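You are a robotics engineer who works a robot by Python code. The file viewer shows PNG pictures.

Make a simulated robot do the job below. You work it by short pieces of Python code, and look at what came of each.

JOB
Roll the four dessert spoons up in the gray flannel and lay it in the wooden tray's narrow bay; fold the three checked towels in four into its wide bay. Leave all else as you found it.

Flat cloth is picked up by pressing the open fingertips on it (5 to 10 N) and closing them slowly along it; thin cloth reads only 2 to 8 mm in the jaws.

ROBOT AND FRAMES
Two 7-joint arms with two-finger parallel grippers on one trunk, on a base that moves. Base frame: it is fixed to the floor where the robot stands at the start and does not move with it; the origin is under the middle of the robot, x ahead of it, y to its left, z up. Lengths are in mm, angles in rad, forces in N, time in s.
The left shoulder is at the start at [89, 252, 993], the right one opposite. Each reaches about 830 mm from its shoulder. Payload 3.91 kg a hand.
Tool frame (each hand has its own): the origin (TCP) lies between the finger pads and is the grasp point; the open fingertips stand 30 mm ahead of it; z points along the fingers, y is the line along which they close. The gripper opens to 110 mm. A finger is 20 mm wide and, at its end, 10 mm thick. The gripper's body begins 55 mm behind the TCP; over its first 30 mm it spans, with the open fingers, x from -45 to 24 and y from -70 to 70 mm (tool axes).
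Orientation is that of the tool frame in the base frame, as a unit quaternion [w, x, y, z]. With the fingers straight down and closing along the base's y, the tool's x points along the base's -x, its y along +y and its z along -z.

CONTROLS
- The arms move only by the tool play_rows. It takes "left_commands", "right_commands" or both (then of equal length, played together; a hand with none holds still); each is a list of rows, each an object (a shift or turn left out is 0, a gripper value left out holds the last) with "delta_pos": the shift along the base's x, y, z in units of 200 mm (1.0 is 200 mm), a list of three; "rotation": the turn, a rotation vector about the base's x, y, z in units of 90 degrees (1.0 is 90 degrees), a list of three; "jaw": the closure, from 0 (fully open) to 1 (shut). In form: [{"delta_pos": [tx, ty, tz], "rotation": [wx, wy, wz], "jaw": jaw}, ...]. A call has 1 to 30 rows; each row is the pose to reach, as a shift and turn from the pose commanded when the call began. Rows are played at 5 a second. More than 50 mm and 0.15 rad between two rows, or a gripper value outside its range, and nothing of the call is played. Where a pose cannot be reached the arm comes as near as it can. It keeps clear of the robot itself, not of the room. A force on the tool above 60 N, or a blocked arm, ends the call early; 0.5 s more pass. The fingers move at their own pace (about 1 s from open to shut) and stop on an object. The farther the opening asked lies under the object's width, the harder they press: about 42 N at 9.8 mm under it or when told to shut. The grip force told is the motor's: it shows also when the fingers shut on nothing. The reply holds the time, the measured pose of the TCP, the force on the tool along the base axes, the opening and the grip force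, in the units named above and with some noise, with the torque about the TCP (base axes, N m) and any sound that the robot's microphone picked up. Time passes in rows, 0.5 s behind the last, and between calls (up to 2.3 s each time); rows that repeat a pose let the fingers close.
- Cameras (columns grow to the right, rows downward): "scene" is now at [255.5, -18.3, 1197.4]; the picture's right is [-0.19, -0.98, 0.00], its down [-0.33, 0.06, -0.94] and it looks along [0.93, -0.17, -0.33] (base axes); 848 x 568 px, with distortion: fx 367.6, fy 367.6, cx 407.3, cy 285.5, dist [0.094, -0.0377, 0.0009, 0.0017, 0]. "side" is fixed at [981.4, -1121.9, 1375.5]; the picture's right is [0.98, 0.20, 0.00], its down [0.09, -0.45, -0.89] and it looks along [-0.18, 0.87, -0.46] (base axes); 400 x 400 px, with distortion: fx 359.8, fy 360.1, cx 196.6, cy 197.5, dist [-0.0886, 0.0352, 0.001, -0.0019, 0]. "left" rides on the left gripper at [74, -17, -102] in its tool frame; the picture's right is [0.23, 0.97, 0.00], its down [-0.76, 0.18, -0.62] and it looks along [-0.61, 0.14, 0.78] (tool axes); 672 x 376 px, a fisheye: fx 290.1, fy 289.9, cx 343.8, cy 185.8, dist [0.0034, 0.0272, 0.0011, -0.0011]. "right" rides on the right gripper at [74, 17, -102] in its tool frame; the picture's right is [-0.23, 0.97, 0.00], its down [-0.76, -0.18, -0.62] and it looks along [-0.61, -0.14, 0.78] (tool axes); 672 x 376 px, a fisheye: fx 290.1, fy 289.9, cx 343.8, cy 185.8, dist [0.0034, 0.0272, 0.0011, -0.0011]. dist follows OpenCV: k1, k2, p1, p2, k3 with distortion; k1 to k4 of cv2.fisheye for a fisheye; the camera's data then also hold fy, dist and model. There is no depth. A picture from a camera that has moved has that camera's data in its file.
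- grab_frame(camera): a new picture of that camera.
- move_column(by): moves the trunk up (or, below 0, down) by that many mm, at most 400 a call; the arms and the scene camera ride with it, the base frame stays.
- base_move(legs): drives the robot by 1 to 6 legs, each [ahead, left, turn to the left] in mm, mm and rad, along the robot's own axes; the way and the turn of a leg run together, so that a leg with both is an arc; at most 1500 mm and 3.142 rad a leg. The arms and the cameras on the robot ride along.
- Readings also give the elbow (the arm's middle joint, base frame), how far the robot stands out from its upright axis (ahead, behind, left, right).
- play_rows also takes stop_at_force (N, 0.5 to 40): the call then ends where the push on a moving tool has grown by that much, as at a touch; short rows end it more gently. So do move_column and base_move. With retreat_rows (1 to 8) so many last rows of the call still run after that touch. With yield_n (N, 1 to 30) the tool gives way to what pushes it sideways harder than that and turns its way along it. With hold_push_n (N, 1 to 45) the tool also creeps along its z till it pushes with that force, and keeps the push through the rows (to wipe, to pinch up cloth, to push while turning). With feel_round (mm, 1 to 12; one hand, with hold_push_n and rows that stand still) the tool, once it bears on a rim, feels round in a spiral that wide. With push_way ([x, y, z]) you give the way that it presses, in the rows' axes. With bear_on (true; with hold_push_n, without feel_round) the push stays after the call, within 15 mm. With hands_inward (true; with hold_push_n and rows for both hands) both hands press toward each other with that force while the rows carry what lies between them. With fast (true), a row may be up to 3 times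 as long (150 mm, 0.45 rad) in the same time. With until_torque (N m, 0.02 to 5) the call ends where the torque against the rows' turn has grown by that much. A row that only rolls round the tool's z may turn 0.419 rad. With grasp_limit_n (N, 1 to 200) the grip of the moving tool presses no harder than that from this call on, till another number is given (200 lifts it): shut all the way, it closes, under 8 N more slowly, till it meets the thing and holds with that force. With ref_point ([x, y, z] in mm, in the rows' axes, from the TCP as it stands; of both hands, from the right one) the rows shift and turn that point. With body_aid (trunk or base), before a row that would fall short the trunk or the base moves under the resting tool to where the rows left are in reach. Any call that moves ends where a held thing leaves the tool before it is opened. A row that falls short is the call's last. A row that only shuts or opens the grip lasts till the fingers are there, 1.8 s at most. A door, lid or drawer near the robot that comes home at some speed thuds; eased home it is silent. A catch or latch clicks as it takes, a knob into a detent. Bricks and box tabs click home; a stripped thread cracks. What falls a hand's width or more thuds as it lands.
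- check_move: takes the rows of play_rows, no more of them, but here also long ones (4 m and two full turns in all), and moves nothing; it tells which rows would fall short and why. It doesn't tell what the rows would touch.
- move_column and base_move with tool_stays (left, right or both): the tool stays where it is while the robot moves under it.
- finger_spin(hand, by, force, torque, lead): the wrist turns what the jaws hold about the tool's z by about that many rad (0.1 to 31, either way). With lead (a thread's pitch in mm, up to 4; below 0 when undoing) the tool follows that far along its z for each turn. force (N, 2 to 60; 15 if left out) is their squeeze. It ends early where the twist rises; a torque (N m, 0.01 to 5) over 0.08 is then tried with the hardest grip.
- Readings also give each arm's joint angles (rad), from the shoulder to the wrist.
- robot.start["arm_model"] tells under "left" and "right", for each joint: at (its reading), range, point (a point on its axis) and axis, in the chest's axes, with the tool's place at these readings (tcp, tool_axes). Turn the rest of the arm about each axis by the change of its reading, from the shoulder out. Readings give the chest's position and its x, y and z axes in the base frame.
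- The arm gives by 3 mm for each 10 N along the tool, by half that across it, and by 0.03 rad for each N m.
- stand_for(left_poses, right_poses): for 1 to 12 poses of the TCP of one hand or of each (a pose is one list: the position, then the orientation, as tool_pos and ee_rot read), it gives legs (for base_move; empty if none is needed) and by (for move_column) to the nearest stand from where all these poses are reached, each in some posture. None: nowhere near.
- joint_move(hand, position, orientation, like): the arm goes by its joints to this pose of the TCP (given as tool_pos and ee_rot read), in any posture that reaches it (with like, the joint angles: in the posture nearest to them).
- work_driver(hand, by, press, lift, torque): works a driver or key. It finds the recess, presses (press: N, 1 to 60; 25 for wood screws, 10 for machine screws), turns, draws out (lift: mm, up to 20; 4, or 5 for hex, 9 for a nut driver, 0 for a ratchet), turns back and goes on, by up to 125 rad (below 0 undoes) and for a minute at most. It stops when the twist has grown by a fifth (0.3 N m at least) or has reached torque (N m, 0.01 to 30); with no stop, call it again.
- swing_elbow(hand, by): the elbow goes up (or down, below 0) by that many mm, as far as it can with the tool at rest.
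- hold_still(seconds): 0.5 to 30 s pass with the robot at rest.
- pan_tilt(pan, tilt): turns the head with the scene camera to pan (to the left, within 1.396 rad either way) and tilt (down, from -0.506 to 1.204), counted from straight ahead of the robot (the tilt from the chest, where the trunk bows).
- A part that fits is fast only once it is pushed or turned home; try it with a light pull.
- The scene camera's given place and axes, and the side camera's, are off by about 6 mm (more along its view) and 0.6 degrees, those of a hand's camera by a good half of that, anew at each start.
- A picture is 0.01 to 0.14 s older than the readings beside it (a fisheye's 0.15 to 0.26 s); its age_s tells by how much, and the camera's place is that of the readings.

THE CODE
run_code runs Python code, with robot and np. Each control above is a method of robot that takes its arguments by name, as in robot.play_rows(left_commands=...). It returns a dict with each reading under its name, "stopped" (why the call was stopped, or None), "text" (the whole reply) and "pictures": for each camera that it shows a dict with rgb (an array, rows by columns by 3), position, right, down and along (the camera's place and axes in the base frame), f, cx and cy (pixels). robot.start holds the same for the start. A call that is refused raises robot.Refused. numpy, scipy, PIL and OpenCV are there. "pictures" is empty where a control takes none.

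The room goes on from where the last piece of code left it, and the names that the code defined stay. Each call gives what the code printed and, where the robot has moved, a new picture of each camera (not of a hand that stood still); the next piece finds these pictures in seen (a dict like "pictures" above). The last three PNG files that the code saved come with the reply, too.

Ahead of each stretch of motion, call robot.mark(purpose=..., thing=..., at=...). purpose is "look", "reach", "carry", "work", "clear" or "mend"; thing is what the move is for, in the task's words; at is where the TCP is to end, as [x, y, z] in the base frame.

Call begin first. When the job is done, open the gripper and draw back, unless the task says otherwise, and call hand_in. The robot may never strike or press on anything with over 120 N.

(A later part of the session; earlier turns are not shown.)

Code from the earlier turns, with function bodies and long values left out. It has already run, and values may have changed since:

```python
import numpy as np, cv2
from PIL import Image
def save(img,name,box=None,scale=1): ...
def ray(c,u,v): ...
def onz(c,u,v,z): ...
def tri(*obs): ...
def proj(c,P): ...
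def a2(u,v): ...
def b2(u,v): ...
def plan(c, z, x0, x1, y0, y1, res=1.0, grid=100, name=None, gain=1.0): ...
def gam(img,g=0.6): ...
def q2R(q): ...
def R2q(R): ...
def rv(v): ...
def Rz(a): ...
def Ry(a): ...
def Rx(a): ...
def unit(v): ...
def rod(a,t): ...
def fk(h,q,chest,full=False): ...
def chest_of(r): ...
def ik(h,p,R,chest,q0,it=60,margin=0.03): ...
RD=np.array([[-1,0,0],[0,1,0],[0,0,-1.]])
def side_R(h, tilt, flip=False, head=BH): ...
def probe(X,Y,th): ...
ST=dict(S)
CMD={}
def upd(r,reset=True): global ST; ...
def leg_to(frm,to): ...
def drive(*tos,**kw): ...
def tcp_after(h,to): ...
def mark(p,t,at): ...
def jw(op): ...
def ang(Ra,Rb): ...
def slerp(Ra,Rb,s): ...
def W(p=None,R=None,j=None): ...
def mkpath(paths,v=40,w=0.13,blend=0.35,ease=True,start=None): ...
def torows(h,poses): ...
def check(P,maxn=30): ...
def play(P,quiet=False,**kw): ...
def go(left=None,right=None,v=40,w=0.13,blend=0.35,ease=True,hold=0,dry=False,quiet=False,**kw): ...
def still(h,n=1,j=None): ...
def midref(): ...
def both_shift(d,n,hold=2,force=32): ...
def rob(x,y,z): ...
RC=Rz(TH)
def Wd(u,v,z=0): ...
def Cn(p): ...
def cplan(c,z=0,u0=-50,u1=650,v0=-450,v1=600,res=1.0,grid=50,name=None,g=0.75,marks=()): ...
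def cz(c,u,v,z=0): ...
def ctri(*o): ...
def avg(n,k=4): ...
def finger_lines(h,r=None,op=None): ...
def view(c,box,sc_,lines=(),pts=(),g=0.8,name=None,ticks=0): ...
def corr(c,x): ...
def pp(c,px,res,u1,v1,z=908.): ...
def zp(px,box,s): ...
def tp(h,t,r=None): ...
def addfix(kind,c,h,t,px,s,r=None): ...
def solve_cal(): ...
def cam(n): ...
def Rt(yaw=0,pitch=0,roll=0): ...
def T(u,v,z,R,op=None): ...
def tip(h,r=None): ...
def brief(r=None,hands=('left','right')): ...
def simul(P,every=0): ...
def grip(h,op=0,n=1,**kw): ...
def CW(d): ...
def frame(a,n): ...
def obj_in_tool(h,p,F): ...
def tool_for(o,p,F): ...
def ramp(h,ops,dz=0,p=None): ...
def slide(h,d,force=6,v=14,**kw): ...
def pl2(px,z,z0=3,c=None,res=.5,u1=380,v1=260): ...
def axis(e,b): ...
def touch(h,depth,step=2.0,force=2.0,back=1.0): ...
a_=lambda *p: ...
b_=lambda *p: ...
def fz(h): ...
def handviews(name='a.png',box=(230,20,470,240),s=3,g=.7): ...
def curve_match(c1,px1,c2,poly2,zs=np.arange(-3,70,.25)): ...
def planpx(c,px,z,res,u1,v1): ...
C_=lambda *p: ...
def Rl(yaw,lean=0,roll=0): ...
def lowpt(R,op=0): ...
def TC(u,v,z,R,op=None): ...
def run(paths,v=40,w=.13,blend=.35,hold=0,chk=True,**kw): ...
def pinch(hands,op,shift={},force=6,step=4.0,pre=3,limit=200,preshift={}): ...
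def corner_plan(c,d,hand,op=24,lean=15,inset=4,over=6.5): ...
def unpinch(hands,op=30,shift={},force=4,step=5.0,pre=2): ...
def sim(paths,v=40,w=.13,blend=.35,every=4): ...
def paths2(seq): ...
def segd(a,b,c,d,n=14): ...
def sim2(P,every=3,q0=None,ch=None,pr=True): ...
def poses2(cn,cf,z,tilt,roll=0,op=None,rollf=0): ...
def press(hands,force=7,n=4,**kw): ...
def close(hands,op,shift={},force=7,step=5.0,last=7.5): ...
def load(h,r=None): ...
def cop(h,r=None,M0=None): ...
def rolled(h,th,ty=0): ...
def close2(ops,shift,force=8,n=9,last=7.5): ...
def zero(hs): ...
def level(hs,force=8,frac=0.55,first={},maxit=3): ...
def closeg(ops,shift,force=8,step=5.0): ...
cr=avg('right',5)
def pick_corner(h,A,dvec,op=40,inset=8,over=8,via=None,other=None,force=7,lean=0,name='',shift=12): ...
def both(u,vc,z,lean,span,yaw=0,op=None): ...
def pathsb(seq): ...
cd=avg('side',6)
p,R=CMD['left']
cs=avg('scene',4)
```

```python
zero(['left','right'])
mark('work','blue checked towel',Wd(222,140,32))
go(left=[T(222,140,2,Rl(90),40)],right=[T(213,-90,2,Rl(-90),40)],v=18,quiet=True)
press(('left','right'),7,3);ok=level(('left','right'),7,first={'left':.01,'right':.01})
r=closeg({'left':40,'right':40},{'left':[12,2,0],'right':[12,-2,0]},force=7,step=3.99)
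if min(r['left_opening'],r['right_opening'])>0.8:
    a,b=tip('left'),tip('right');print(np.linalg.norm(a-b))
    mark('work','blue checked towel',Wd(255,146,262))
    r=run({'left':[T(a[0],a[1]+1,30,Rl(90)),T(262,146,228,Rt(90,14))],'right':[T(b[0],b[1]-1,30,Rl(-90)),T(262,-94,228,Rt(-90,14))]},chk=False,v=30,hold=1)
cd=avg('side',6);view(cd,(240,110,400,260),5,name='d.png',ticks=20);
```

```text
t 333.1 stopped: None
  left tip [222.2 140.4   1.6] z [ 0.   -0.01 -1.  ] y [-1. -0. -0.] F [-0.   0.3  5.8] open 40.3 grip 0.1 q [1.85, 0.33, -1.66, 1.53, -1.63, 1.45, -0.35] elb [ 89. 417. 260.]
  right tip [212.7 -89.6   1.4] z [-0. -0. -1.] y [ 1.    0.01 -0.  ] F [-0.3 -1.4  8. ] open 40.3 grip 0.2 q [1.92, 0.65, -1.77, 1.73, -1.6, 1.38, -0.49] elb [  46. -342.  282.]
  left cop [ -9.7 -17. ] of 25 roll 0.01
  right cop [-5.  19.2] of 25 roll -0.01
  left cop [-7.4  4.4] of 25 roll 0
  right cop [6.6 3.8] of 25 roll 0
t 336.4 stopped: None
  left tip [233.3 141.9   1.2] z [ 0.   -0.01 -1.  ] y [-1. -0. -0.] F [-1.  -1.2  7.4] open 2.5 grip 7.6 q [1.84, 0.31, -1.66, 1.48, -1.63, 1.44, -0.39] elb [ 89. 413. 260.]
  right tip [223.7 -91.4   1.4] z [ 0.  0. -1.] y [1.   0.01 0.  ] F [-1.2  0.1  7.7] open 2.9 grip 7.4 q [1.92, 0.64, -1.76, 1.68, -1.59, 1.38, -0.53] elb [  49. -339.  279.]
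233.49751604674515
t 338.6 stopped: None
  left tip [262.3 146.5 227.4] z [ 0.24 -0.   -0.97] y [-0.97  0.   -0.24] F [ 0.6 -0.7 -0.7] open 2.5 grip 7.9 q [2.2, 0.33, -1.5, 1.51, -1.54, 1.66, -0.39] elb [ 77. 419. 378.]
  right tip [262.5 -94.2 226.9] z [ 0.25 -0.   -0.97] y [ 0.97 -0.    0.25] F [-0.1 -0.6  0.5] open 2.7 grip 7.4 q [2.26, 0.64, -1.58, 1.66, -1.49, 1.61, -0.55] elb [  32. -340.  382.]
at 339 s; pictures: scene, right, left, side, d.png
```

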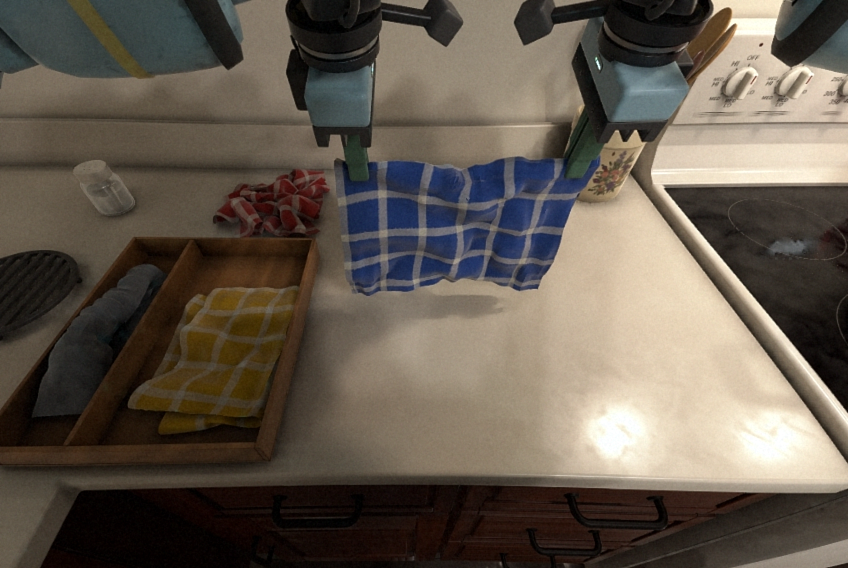

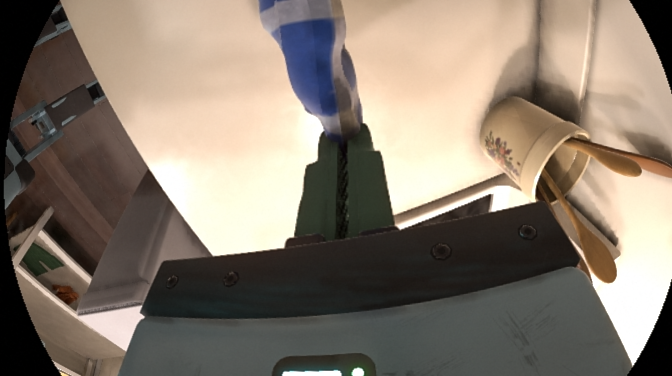

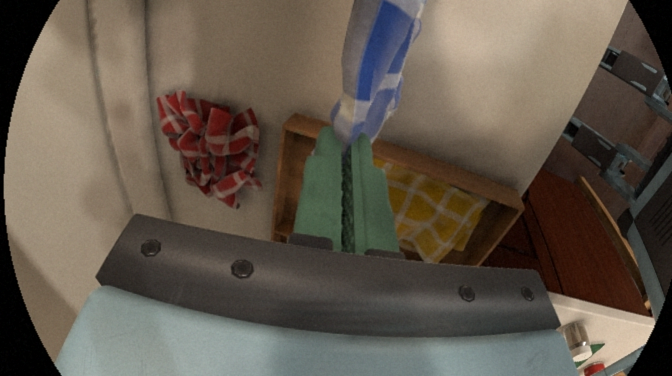

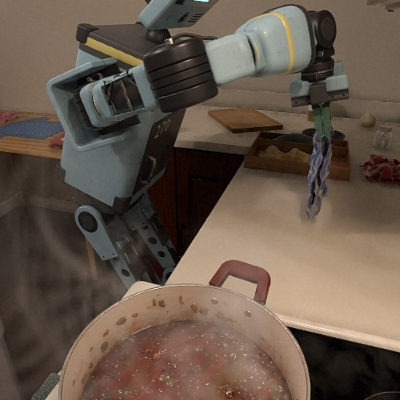

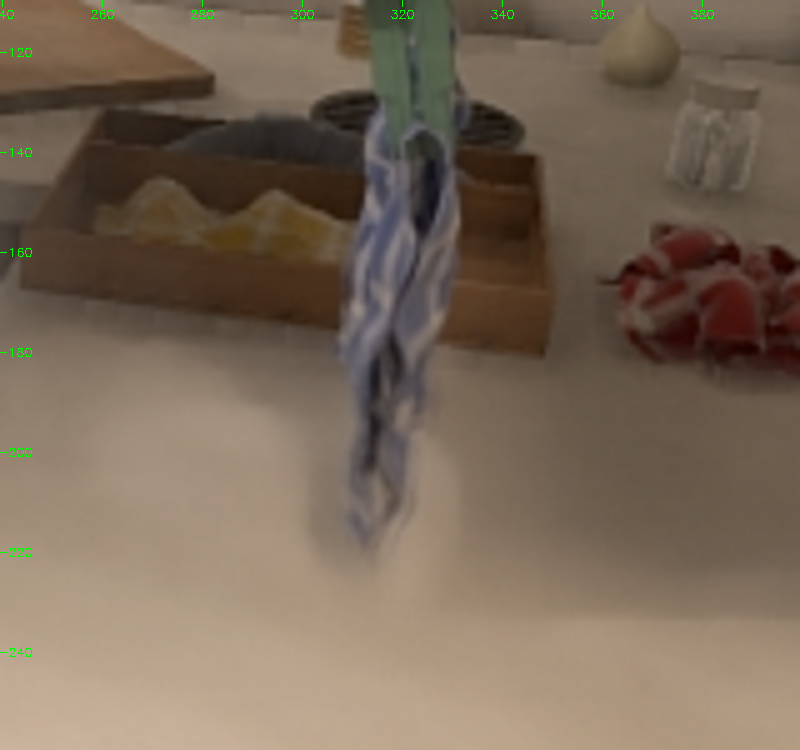

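```python
def lay_half(vl,vr,name,u0=258,z0=186,ue=72):
    mark('work',name,Wd(ue,vl,39))
    pl=[(u0,z0,14),(ue,9,0)]
    r=run({'left':[T(u,vl,z,Rt(90,p)) for u,z,p in pl],'right':[T(u,vr,z,Rt(-90,p)) for u,z,p in pl]},v=26,chk=False)
    if r is None: return
    rel=[(ue-3,9,10),(ue-6,11,18),(ue-12,19,22),(ue-20,22,22),(ue-27,16,22),(ue-30,8,22),(ue-31,2.5,22),(ue-31,1.5,22)]
    r=play({'left':[T(u,vl,z,Rl(90),o) for u,z,o in rel],'right':[T(u,vr,z,Rl(-90),o) for u,z,o in rel]})
    return r
r=lay_half(150,-97,'blue checked towel')
mark('reach','blue checked towel, cross middle line',Wd(250,150,120))
r=run({'left':[T(45,150,40,Rl(92),24),T(130,165,85,Rl(120),40),T(250,150,90,Rl(165),50)],'right':[T(45,-97,40,Rl(-88),24),T(62,-120,70,Rl(-60),40),T(78,-130,70,Rl(-15),50)]},v=40,w=.148,chk=False)
cs=avg('scene',4);cd=avg('side',6)
cplan(cs,5,-20,380,-200,260,0.5,name='p.png');view(cd,(200,150,360,260),6,name='d.png',ticks=20);
```

```text
t 341.9 stopped: None
  left tip [ 73.1 150.5   8.3] z [ 0.  0. -1.] y [-1.  0. -0.] F [ 0.8 -0.6  0.4] open 2.5 grip 6.5 q [1.86, 0.45, -1.7, 2.12, -1.7, 1.47, 0.11] elb [ 77. 457. 262.]
  right tip [ 72.9 -97.9   7.7] z [ 0.01  0.   -1.  ] y [1.   0.   0.01] F [-0.2 -0.   1. ] open 2.9 grip 7.6 q [1.94, 0.84, -1.8, 2.29, -1.71, 1.4, -0.12] elb [   6. -394.  283.]
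t 343.9 stopped: None
  left tip [ 42.2 150.5   2.7] z [ 0.01  0.   -1.  ] y [-1.    0.   -0.01] F [0.6 0.6 8.2] open 21.8 grip 0.1 q [1.83, 0.44, -1.71, 2.21, -1.74, 1.48, 0.21] elb [ 77. 455. 257.]
  right tip [ 42.6 -97.6   2.4] z [ 0.01  0.   -1.  ] y [ 1.   -0.    0.01] F [-0.  -1.5  8.1] open 21.8 grip 0.0 q [1.91, 0.86, -1.81, 2.39, -1.76, 1.4, -0.03] elb [   1. -399.  277.]
t 346.6 stopped: None
  left tip [250.4 150.5  88.4] z [ 0.  0. -1.] y [-0.26 -0.97  0.  ] F [ 0.4 -0.8 -0.1] open 50.4 grip 0.0 q [1.97, 0.32, -1.58, 1.44, -1.52, 1.58, 0.86] elb [ 90. 414. 302.]
  right tip [  79.3 -130.8   68.8] z [ 0.  0. -1.] y [0.26 0.97 0.  ] F [ 0.  -0.3  1. ] open 49.0 grip 0.1 q [2.07, 0.96, -1.73, 2.3, -1.53, 1.48, -1.56] elb [ -25. -421.  312.]
at 347 s; pictures: scene, right, left, side, p.png, d.png
```

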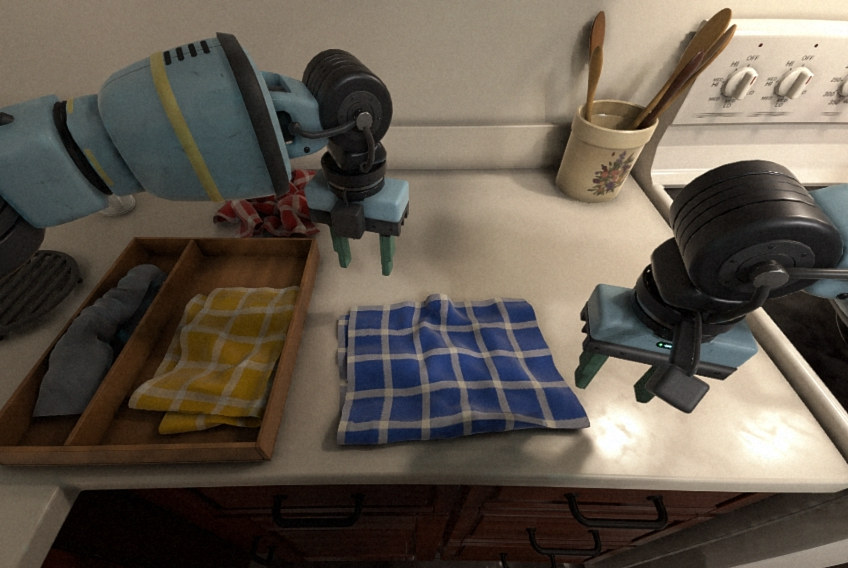

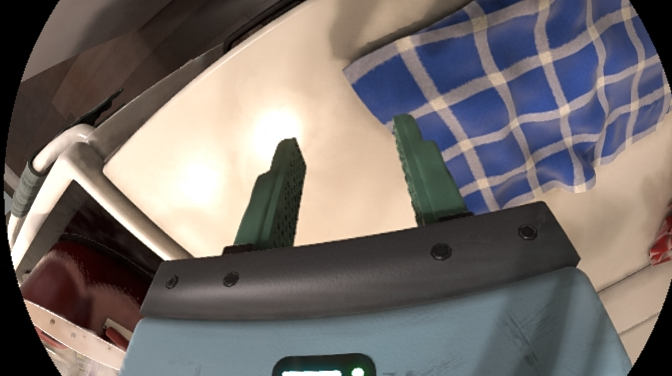

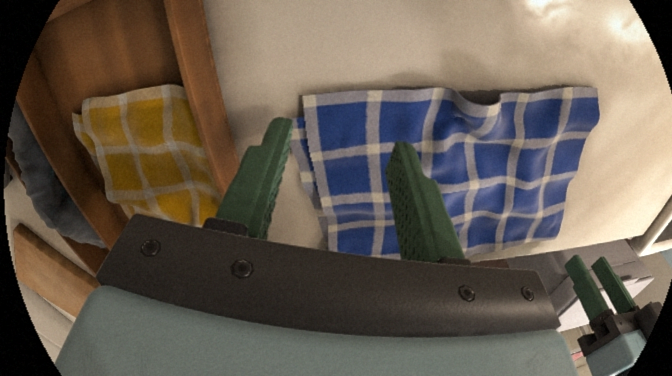

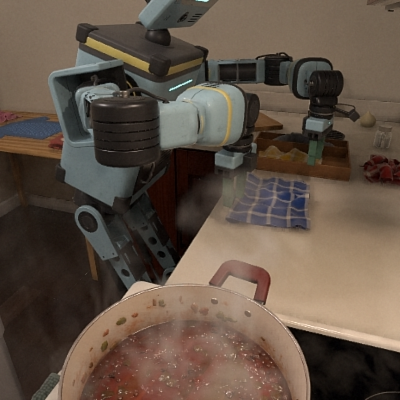

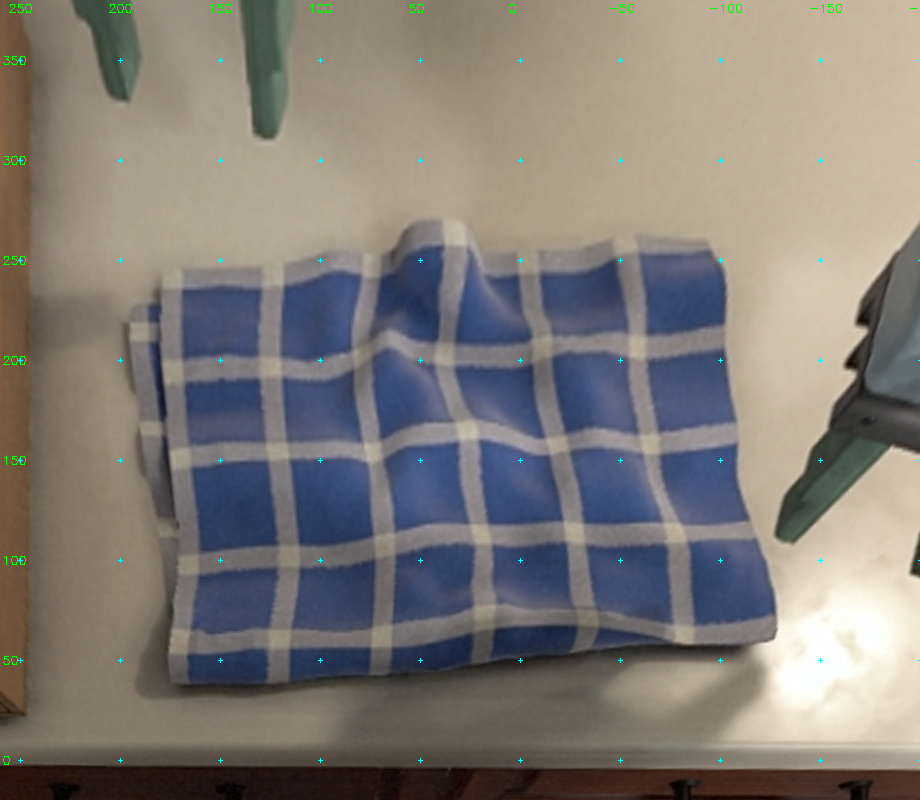

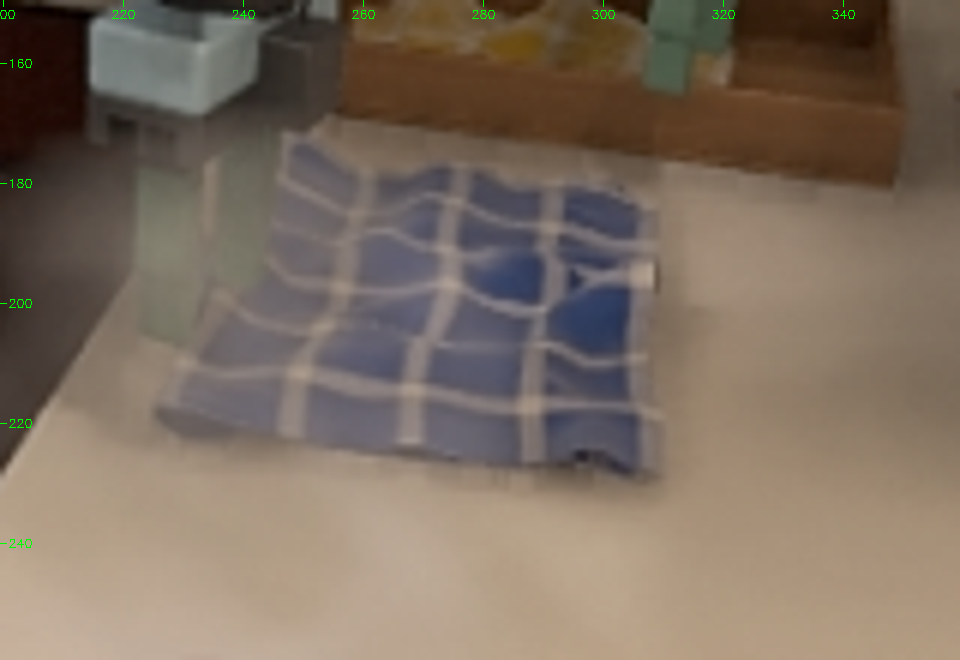

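```python
def ridge2(cn,cf,name,op=50):
    mark('reach',name+', cross middle line',Wd(cf[0],cf[1],33))
    r=run(paths2([(cn,cf,46,2,0,op)]),v=32,w=.14,chk=False,hold=1,quiet=True)
    if r is None: return
    zero(['left','right'])
    mark('work',name,Wd(cf[0],cf[1],33))
    run(paths2([(cn,cf,3,2,0,op)]),v=18,chk=False,quiet=True)
    press(('left','right'),8,3);ok=level(('left','right'),8,first={'left':.011,'right':.011})
    a=view(avg('left',2),(40,0,620,260),1.8,g=.6);b=view(avg('right',2),(70,30,650,270),1.8,g=.75);Image.fromarray(np.vstack([a,b])).save('pre.png')
    return ok
ok=ridge2((75,23),(213,42),'blue checked towel')
```

```text
t 350.2 stopped: None
  left tip [214.2  42.5   2.4] z [-0.03 -0.01 -1.  ] y [ 0.13 -0.99  0.  ] F [ 0.2  0.7 10.3] open 50.4 grip 0.0 q [1.85, 0.04, -1.67, 1.29, -1.57, 1.46, 1.38] elb [ 97. 323. 259.]
  right tip [76.5 22.9  2.6] z [ 0.04  0.01 -1.  ] y [-0.13  0.99  0.  ] F [ 0.6 -1.9  8.3] open 49.0 grip 0.0 q [1.92, 0.45, -1.78, 2.13, -1.72, 1.39, -1.57] elb [  76. -283.  280.]
  left cop [ 5.2 -2.6] of 30 roll 0
  right cop [ 1.1 -1.5] of 30 roll 0
at 350 s; pictures: scene, right, left, side, pre.png
```

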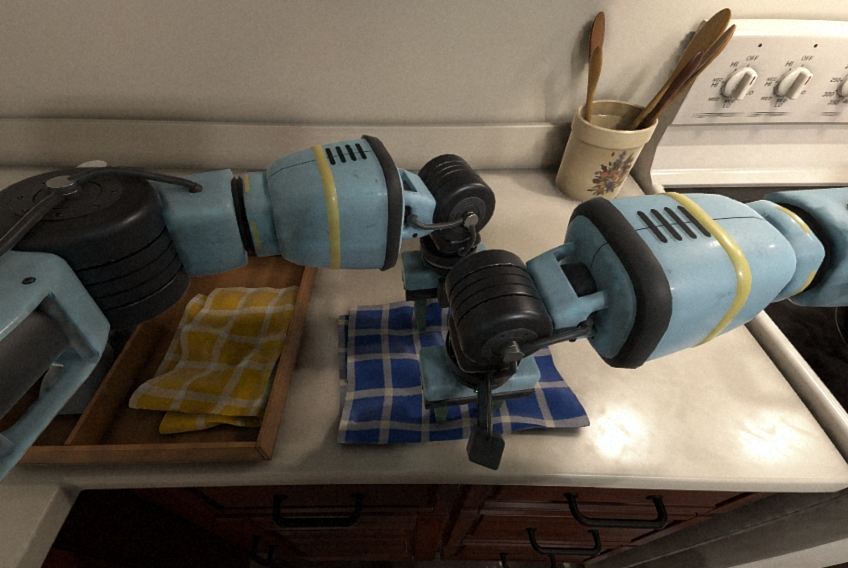

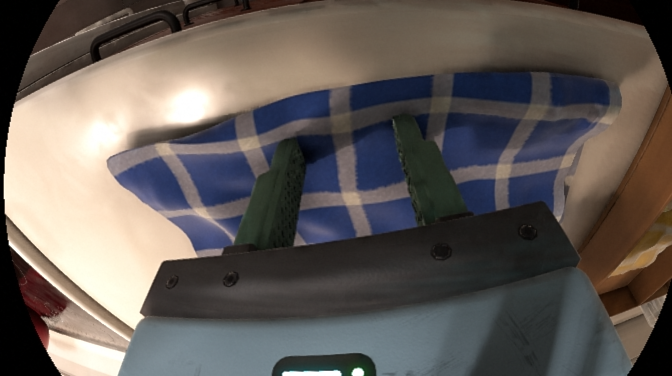

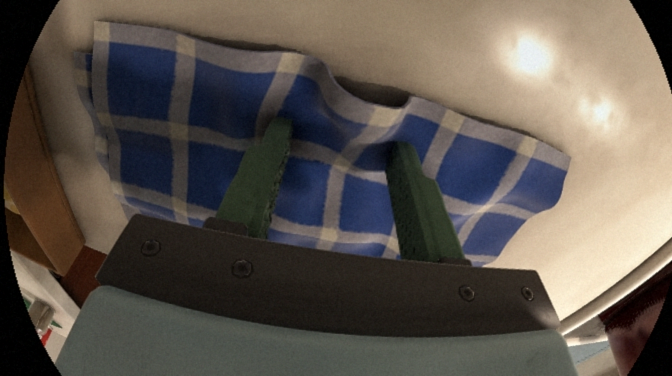

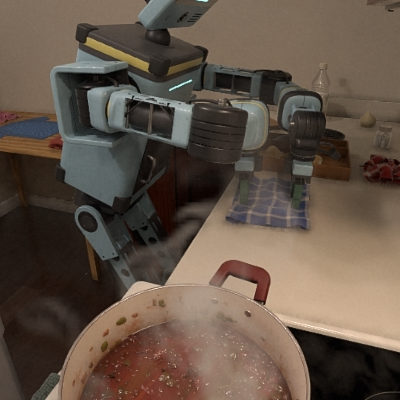

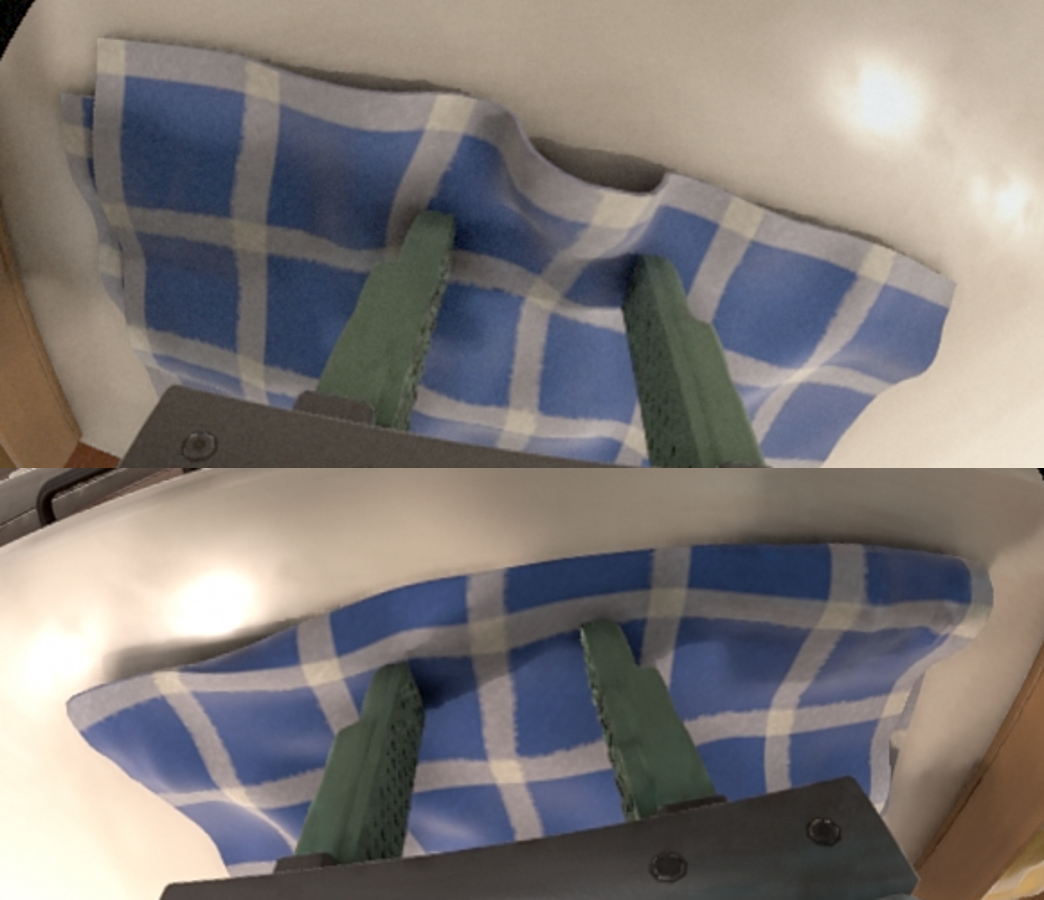

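```python
r=closeg({'left':50,'right':50},{'left':[-2,15,0],'right':[-2,15,0]},force=8,step=4.1)
a,b=tip('right'),tip('left');sp=np.linalg.norm((a-b)[:2]);print(sp)
if min(r['left_opening'],r['right_opening'])>0.8:
    mark('carry','blue checked towel',Wd(250,110,210))
    r=run(paths2([((a[0],a[1]),(b[0],b[1]),28,2),((105,110),(105+sp+3,110),180,4,14,None,3)]),v=28,chk=False,hold=1)
    cd=avg('side',6);view(cd,(210,100,370,230),5,name='d.png',ticks=20);
    un=178;uf=un+sp+3
    seq=[((140,220),(140+sp+3,220),195,4,28,None,6),((un,408),(uf,408),192,4,45,None,12),((un,408),(uf,408),148,4,45,None,12),((un,384),(uf,384),124,4,42,None,14),((un,303),(uf,303),30,4,22,None,14)]
    print(sim2(mkpath(paths2(seq),30,.12),3))
```

```text
t 353.0 stopped: None
  left tip [211.4  55.7   2.6] z [-0.03 -0.01 -1.  ] y [ 0.13 -0.99  0.01] F [ 0.5 -2.8  8.2] open 6.5 grip 5.7 q [1.85, 0.09, -1.67, 1.35, -1.58, 1.45, 1.4] elb [ 99. 340. 259.]
  right tip [74.5 36.8  3.1] z [ 0.04  0.01 -1.  ] y [-0.13  0.99  0.  ] F [-0.  -2.3  8.2] open 4.3 grip 4.5 q [1.91, 0.4, -1.77, 2.11, -1.72, 1.4, -1.55] elb [  81. -268.  277.]
138.19848045474305
t 355.3 stopped: None
  left tip [246.1 112.6 180.1] z [-0.08  0.06 -1.  ] y [-0.   -1.   -0.06] F [-3.5 -0.2 -0.4] open 3.6 grip 42.0 q [2.11, 0.13, -1.52, 1.19, -1.38, 1.8, 1.08] elb [ 92. 353. 352.]
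  right tip [105.6 111.  180.6] z [ 0.07  0.25 -0.97] y [-0.01  0.97  0.25] F [ 3.7 -0.9  0.6] open 3.2 grip 42.4 q [2.11, 0.34, -1.44, 1.95, -1.41, 1.44, -1.51] elb [  80. -249.  353.]
0 [107. 116. 211.] gap 48 err 0 0 L [ 2.1  0.2 -1.5  1.2 -1.4  1.8  1.1] R [ 2.1  0.3 -1.4  1.9 -1.4  1.4 -1.5] elbL [ 92. 361. 353.] elbR [  82. -241.  350.]
3 [134. 197. 219.] gap 57 err 0 0 L [ 2.1  0.3 -1.5  1.2 -1.4  1.9  0.9] R [ 2.1  0.2 -1.4  1.7 -1.5  1.3 -1.5] elbL [ 84. 409. 357.] elbR [  93. -191.  335.]
6 [154. 281. 218.] gap 52 err 0 0 L [ 2.2  0.4 -1.6  1.2 -1.5  1.9  0.7] R [ 2.  -0.  -1.4  1.5 -1.5  1.1 -1.6] elbL [ 71. 451. 357.] elbR [  94. -128.  317.]
9 [172. 367. 214.] gap 41 err 0 0 L [ 2.2  0.5 -1.6  1.1 -1.5  1.9  0.5] R [ 1.9 -0.2 -1.4  1.2 -1.6  1.  -1.7] elbL [ 59. 482. 356.] elbR [ 79. -56. 299.]
12 [176. 371. 153.] gap 47 err 0 0 L [ 2.1  0.5 -1.7  1.1 -1.6  1.8  0.6] R [ 1.8 -0.2 -1.5  1.2 -1.6  0.9 -1.7] elbL [ 63. 485. 329.] elbR [ 78. -54. 266.]
15 [176. 318.  90.] gap 24 err 0 0 L [ 2.   0.4 -1.7  1.1 -1.6  1.7  0.7] R [ 1.8 -0.2 -1.6  1.2 -1.6  1.  -1.7] elbL [ 80. 452. 297.] elbR [ 84. -73. 260.]
17 [176. 292.  58.] gap 7 err 0 0 L [ 1.9  0.4 -1.7  1.1 -1.6  1.7  0.7] R [ 1.8 -0.2 -1.6  1.2 -1.6  1.1 -1.7] elbL [ 87. 430. 280.] elbR [ 85. -77. 257.]
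(np.float64(7.00280235884334), np.float64(0.28258496056797844))
at 356 s; pictures: scene, right, left, side, d.png
```

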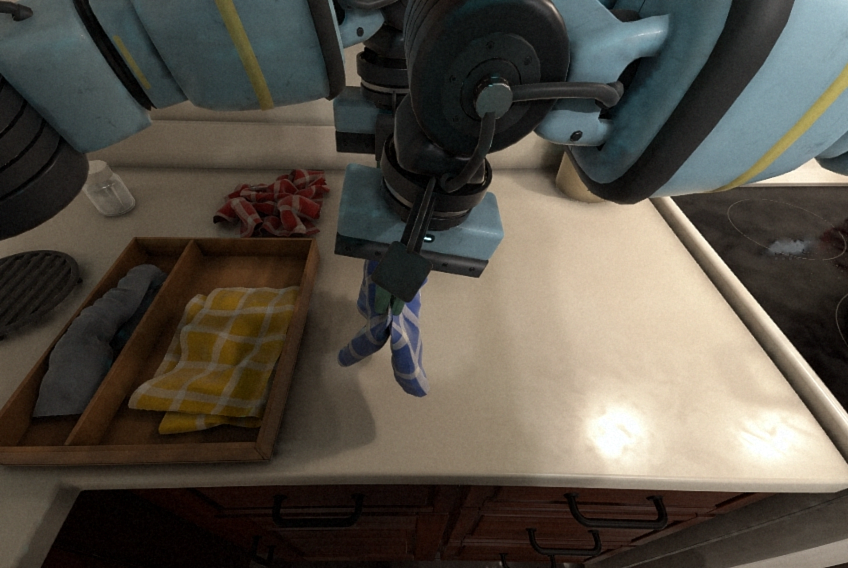

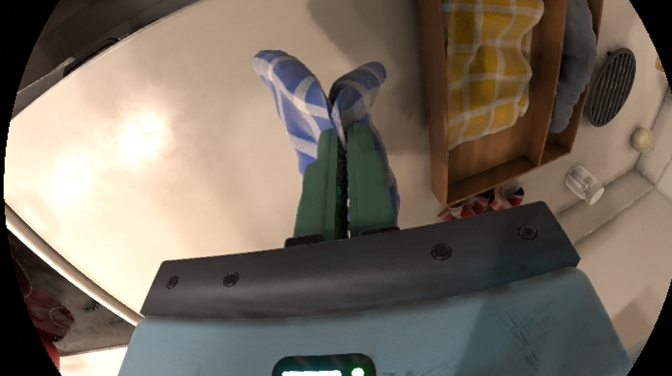

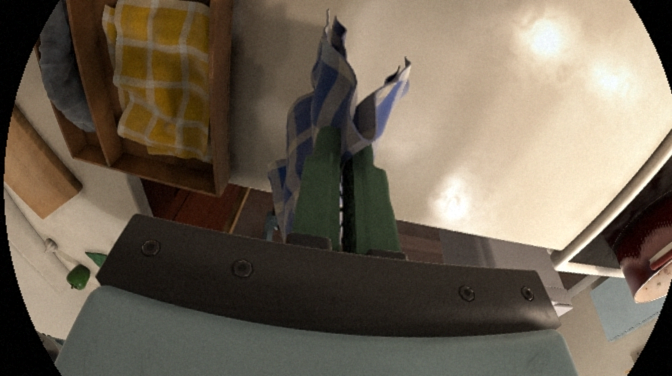

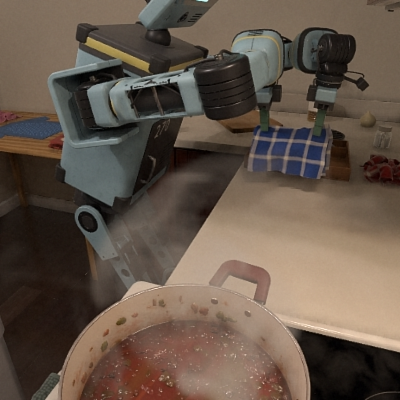

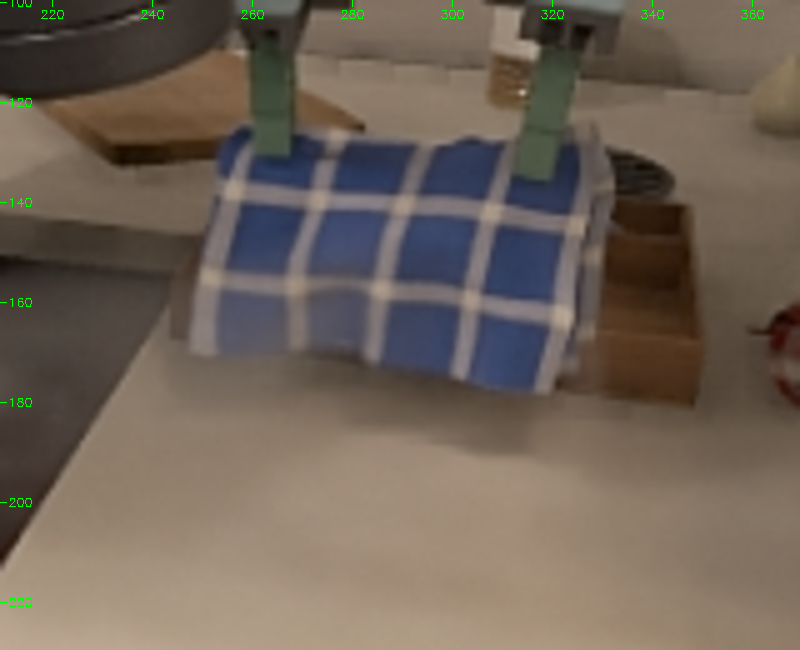

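```python
cs=avg('scene',3);cl=avg('left',3);cr=avg('right',3)
print('far right',ctri((cl,407,58),(cd,319.5,178)),'near right',ctri((cs,423,396),(cd,250,170.5)),'near left',ctri((cs,340,362),(cr,384,66)),'far left',ctri((cl,328,10),(cd,330,160)))
def poses3(v,un,uf,zn,zf,rn,rf,tn=5,tf=3,op=None,dv=0):
    Rr=RC@Rx(np.radians(rn))@Ry(-np.radians(tn))@RD
    Rf=RC@Rx(np.radians(rf))@Ry(np.radians(tf))@Rz(np.pi)@RD
    return T(uf,v+dv,zf,Rf,op),T(un,v,zn,Rr,op)
def paths3(seq):
    a=[poses3(*s) for s in seq];return {'left':[x[0] for x in a],'right':[x[1] for x in a]}
un,uf=173,312
seq=[(220,140,279,198,196,28,6),(410,un,uf,192,180,46,12,6),(410,un,uf,142,121,46,14,6),(378,un,uf,122,102,42,15,7),(303,un,uf,29,16,30,14,8)]
print(sim2(mkpath(paths3(seq),30,.12),3))
```

```text
far right (array([270.7,  70.2,  67.5]), [0.5, 0.5]) near right (array([75.3, 74.5, 58.5]), [3.8, 3.8]) near left (array([113.5, 174. ,  65.3]), [2.7, 2.7]) far left (array([295.6, 138.7,  97. ]), [1.7, 1.7])
0 [107. 116. 211.] gap 48 err 0 0 L [ 2.1  0.2 -1.5  1.2 -1.4  1.8  1.1] R [ 2.1  0.3 -1.4  1.9 -1.4  1.4 -1.5] elbL [ 92. 361. 353.] elbR [  82. -241.  351.]
3 [133. 194. 222.] gap 56 err 0 0 L [ 2.1  0.3 -1.5  1.2 -1.4  1.8  0.9] R [ 2.1  0.2 -1.4  1.7 -1.5  1.3 -1.5] elbL [ 83. 411. 358.] elbR [  92. -193.  338.]
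6 [150. 275. 220.] gap 53 err 0 0 L [ 2.1  0.4 -1.6  1.2 -1.5  1.9  0.8] R [ 2.  -0.  -1.4  1.5 -1.6  1.1 -1.6] elbL [ 70. 456. 356.] elbR [  94. -135.  321.]
9 [164. 357. 215.] gap 43 err 0 0 L [ 2.1  0.6 -1.6  1.2 -1.5  1.9  0.6] R [ 2.  -0.2 -1.4  1.3 -1.6  1.  -1.6] elbL [ 55. 491. 352.] elbR [ 84. -70. 302.]
12 [170. 388. 168.] gap 40 err 0 0 L [ 2.1  0.6 -1.7  1.2 -1.6  1.8  0.6] R [ 1.9 -0.3 -1.4  1.2 -1.7  0.9 -1.7] elbL [ 53. 504. 327.] elbR [ 76. -46. 271.]
15 [169. 332. 111.] gap 42 err 0 0 L [ 2.   0.5 -1.7  1.2 -1.6  1.7  0.7] R [ 1.8 -0.1 -1.6  1.3 -1.7  0.9 -1.6] elbL [ 71. 472. 301.] elbR [ 87. -86. 260.]
18 [169. 288.  55.] gap 39 err 0 0 L [ 1.9  0.4 -1.7  1.2 -1.7  1.6  0.8] R [ 1.8 -0.1 -1.7  1.4 -1.8  1.  -1.6] elbL [ 84. 439. 273.] elbR [  91. -109.  247.]
(np.float64(38.68506747450647), np.float64(0.2596042927622098))
at 357 s; pictures: none, as the robot has not moved
```

```python
un,uf=166,305
seq=[(220,138,277,198,196,28,6),(412,un,uf,192,178,46,13,6),(412,un,uf,140,117,46,16,6),(376,un,uf,121,101,42,17,7),(303,un,uf,29,16,30,15,8)]
mark('carry','blue checked towel',Wd(uf,303,46))
r=run(paths3(seq),v=30,w=.12,chk=True)
```

```text
sim left worst 0.3 clearance 1 q [ 1.9   0.4  -1.72  1.2  -1.68  1.64  0.81]
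check 19 rows: every row is in reach
NOT PLAYED
at 357 s; pictures: scene, side
```

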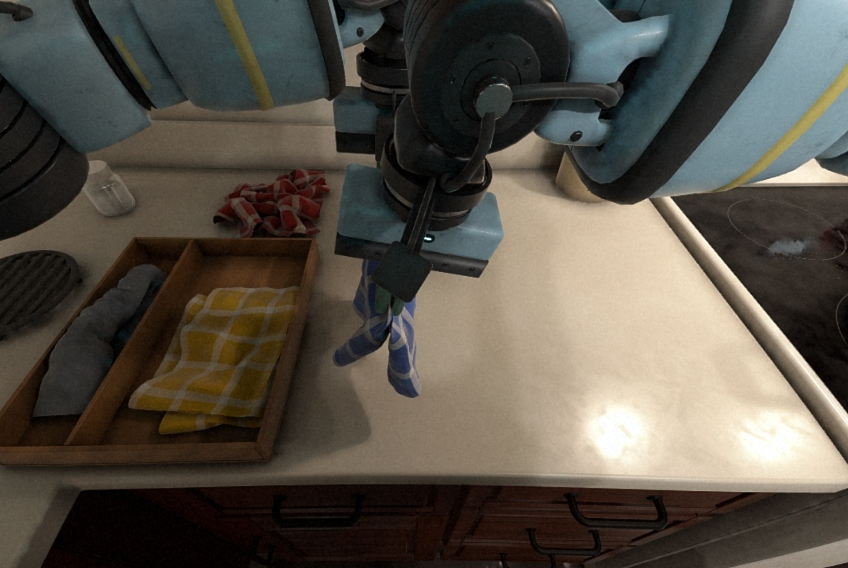

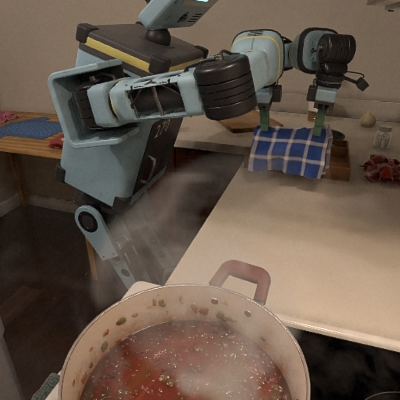

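```python
seq=[(230,110,249,188,186,28,6),(405,122,261,186,176,45,12,6),(412,un,uf,142,118,46,16,6),(376,un,uf,121,101,42,17,7),(303,un,uf,29,16,30,15,8)]
print(sim2(mkpath(paths3(seq),30,.12),3,pr=False))
r=run(paths3(seq),v=30,w=.12,chk=False,blend=.25)
```

```text
(np.float64(37.61048475170253), np.float64(0.27373670195568706))
t 361.7 stopped: None
  left tip [304.9 306.2  18.9] z [-0.06  0.27 -0.96] y [ 0.01 -0.96 -0.27] F [-2.3  1.2  8.4] open 3.6 grip 42.7 q [1.97, 0.39, -1.85, 1.2, -1.58, 1.58, 0.82] elb [ 84. 439. 292.]
  right tip [166.4 304.5  30.6] z [ 0.13  0.5  -0.86] y [-0.    0.86  0.5 ] F [ 4.2 -1.1  0.2] open 3.1 grip 42.2 q [1.81, -0.08, -1.65, 1.44, -1.8, 0.96, -1.54] elb [  91. -110.  248.]
at 362 s; pictures: scene, right, left, side
```

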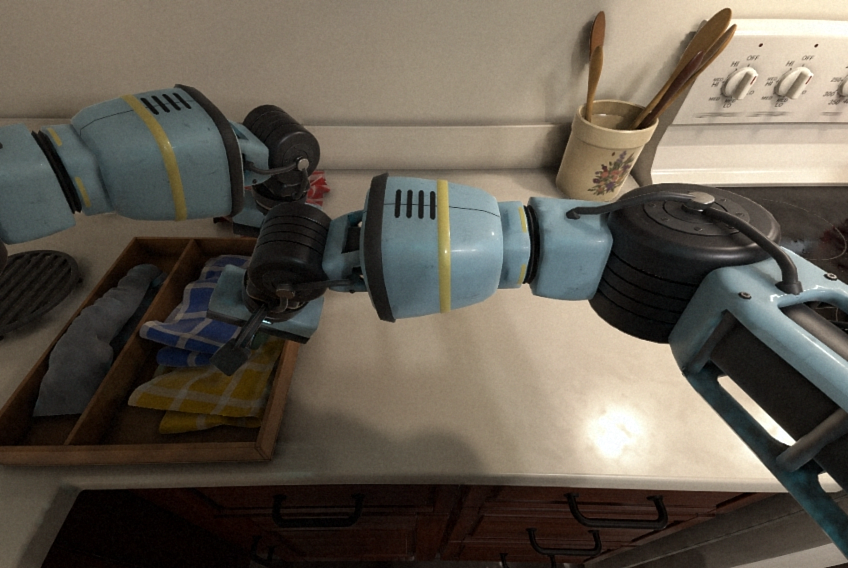

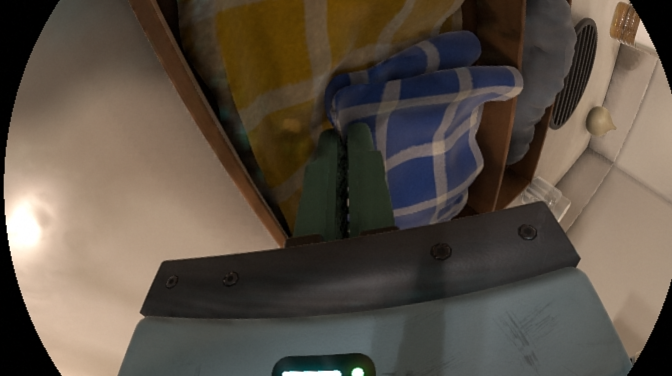

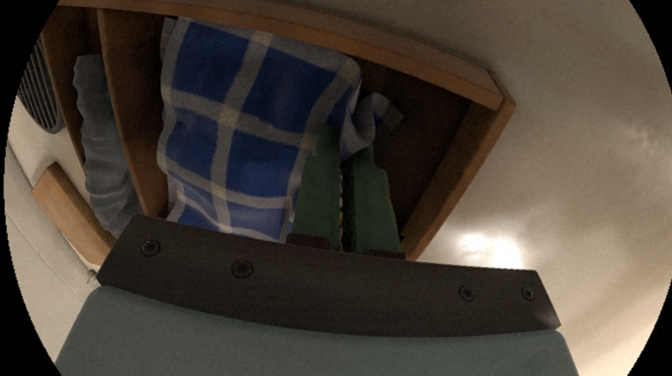

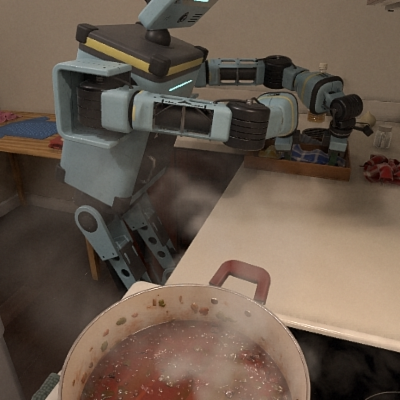

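```python
cl=avg('left',10);view(cl,(290,40,450,190),7,name='l.png',ticks=10,g=.42);view(cl,(140,0,430,250),3.6,name='r.png',ticks=20,g=.45);
```

```text
at 362 s; pictures: l.png, r.png
```

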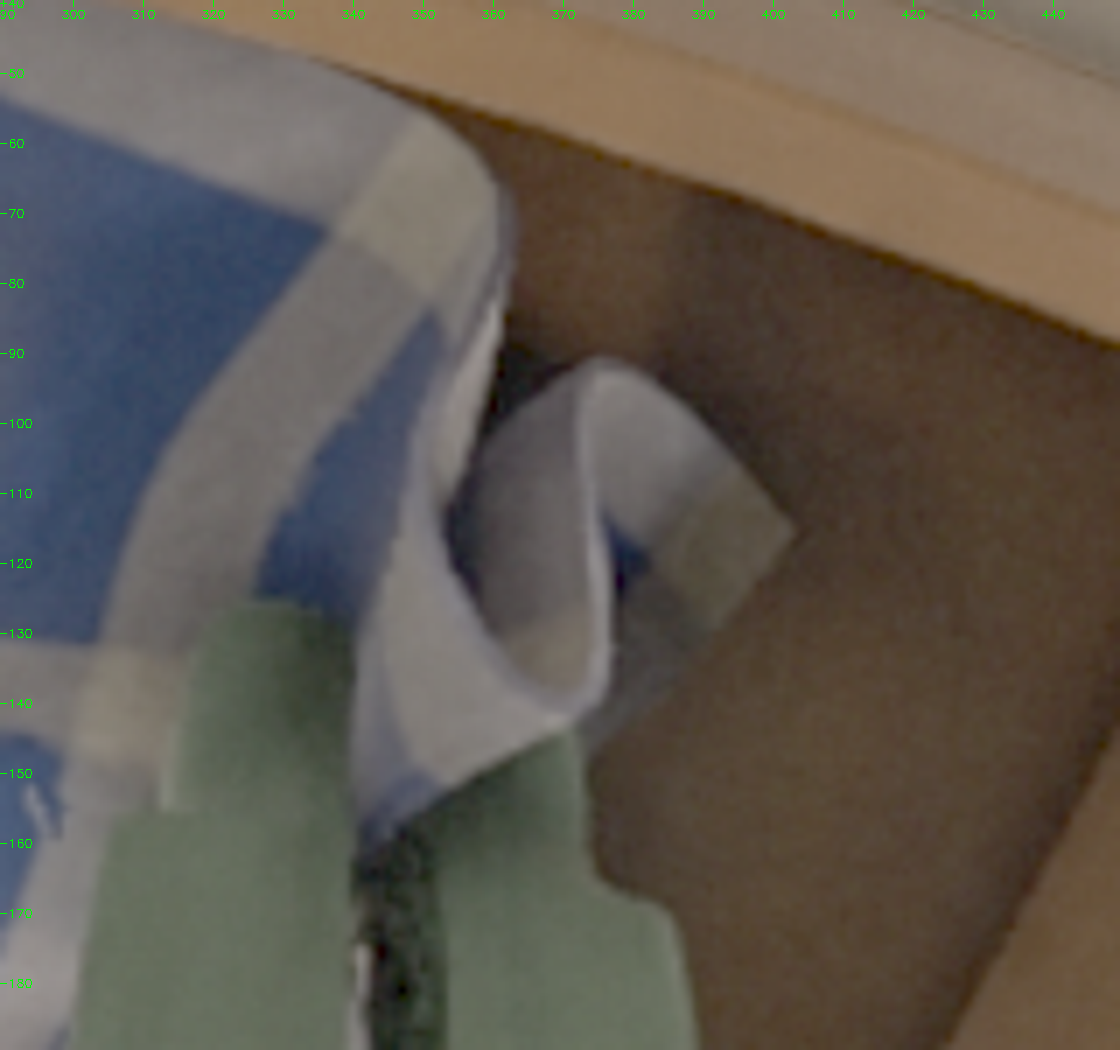

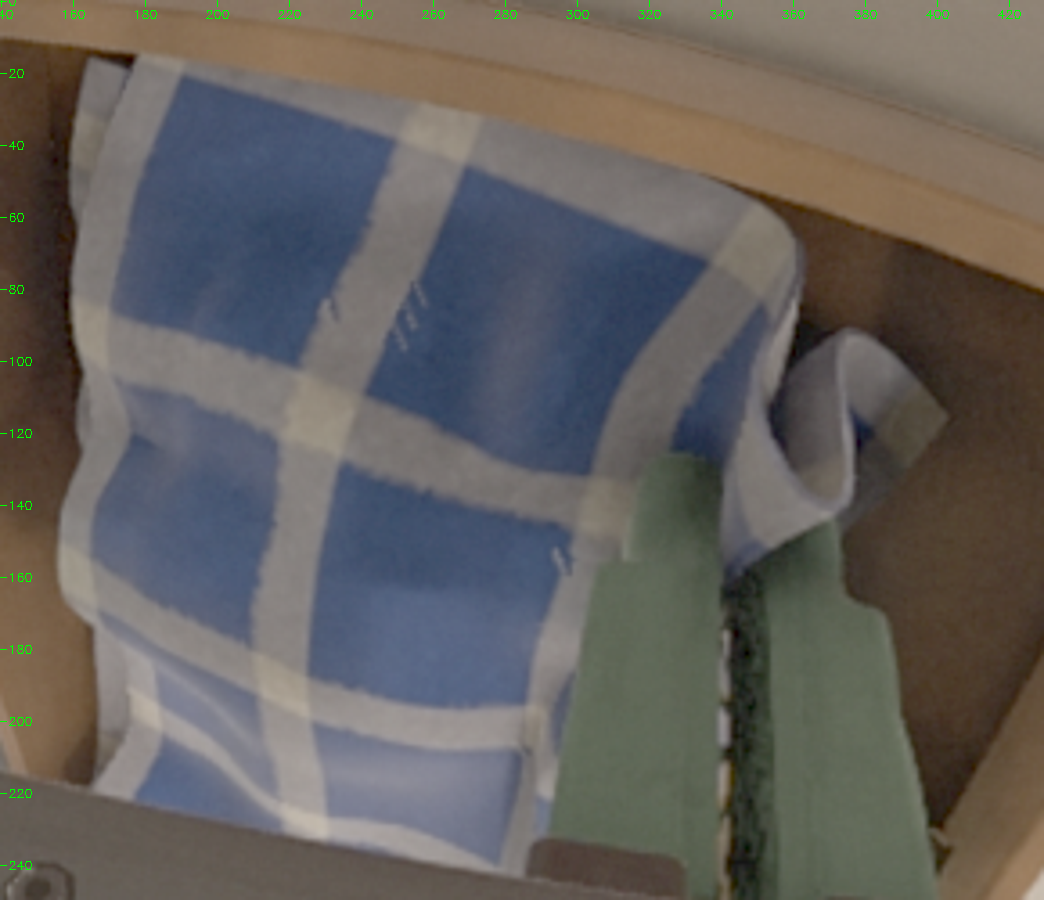

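```python
upd(ST)
un,uf=167,304
seq=[(298,un,uf,33,24,28,14,8),(289,un,uf,35,25,24,11,8),(290,un,uf,35,25,23,10,8,3,9),(292,un,uf,37,27,22,10,8,3,15),(290,un,uf,47,38,22,10,8,3,16),(283,un,uf,72,64,22,10,8,3,16)]
mark('clear','blue checked towel',Wd(uf,285,95))
play(paths3(seq),quiet=True)
mark('reach','blue checked towel, smooth it',Wd(255,400,130))
r=run({'left':[T(300,295,105,Rl(165),30),T(300,330,115,Rl(110),84)],'right':[T(165,240,115,Rt(0,0,14),24),T(170,60,125,Rl(0,5),40)]},chk=False,w=.145)
cs=avg('scene',4);view(cs,(105,225,325,440),4.6,name='s.png',ticks=20,g=.55);cd=avg('side',6);view(cd,(235,110,365,200),7,name='d.png',ticks=20,g=.6);
```

```text
Traceback (most recent call last):
  File "code141", line 5, in <module>
    play(paths3(seq),quiet=True)
    ~~~~^^^^^^^^^^^^^^^^^^^^^^^^
  File "code11", line 40, in play
    r=robot.play_rows(**{h+'_commands':torows(h,l[a:b]) for h,l in P.items()},**kw);upd(r,False)
                                       ~~~~~~^^^^^^^^^^
  File "code11", line 33, in torows
    return [{'delta_pos':((p-p0)/200).tolist(),'rotation':(Rot.from_matrix(R@R0.T).as_rotvec()/(np.pi/2)).tolist(),'jaw':float(np.clip(j,0,1))} for p,R,j in poses]
                                                                                                                               ~~~~~~~^^^^^^^
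TypeError: '>=' not supported between instances of 'NoneType' and 'int'
at 362 s; pictures: none, as the robot has not moved
```

```python
seq=[(298,un,uf,33,24,28,14,8,3,0),(289,un,uf,35,25,24,11,8,3,0),(290,un,uf,35,25,23,10,8,3,9),(292,un,uf,37,27,22,10,8,3,15),(290,un,uf,47,38,22,10,8,3,15),(283,un,uf,72,64,22,10,8,3,15)]
mark('clear','blue checked towel',Wd(uf,285,95))
play(paths3(seq),quiet=True)
mark('reach','blue checked towel, smooth it',Wd(255,400,130))
r=run({'left':[T(300,295,105,Rl(165),30),T(300,330,115,Rl(110),84)],'right':[T(165,240,115,Rt(0,0,14),24),T(170,60,125,Rl(0,5),40)]},chk=False,w=.145)
cs=avg('scene',4);view(cs,(105,225,325,440),4.6,name='s.png',ticks=20,g=.55);cd=avg('side',6);view(cd,(235,110,365,200),7,name='d.png',ticks=20,g=.6);
```

```text
t 366.0 stopped: None
  left tip [299.8 328.8 110.8] z [-0. -0. -1.] y [-0.94 -0.34  0.  ] F [ 0.7 -0.5  0. ] open 84.1 grip 0.0 q [2.06, 0.63, -1.66, 1.35, -1.46, 1.59, -0.5] elb [ 50. 510. 321.]
  right tip [169.1  58.5 122.6] z [ 0.08 -0.01 -1.  ] y [-0.01  1.   -0.01] F [-0.1 -0.4  0.8] open 38.5 grip 0.1 q [2.11, 0.32, -1.62, 1.78, -1.48, 1.54, -1.7] elb [  83. -242.  345.]
at 366 s; pictures: scene, right, left, side, s.png, d.png
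```

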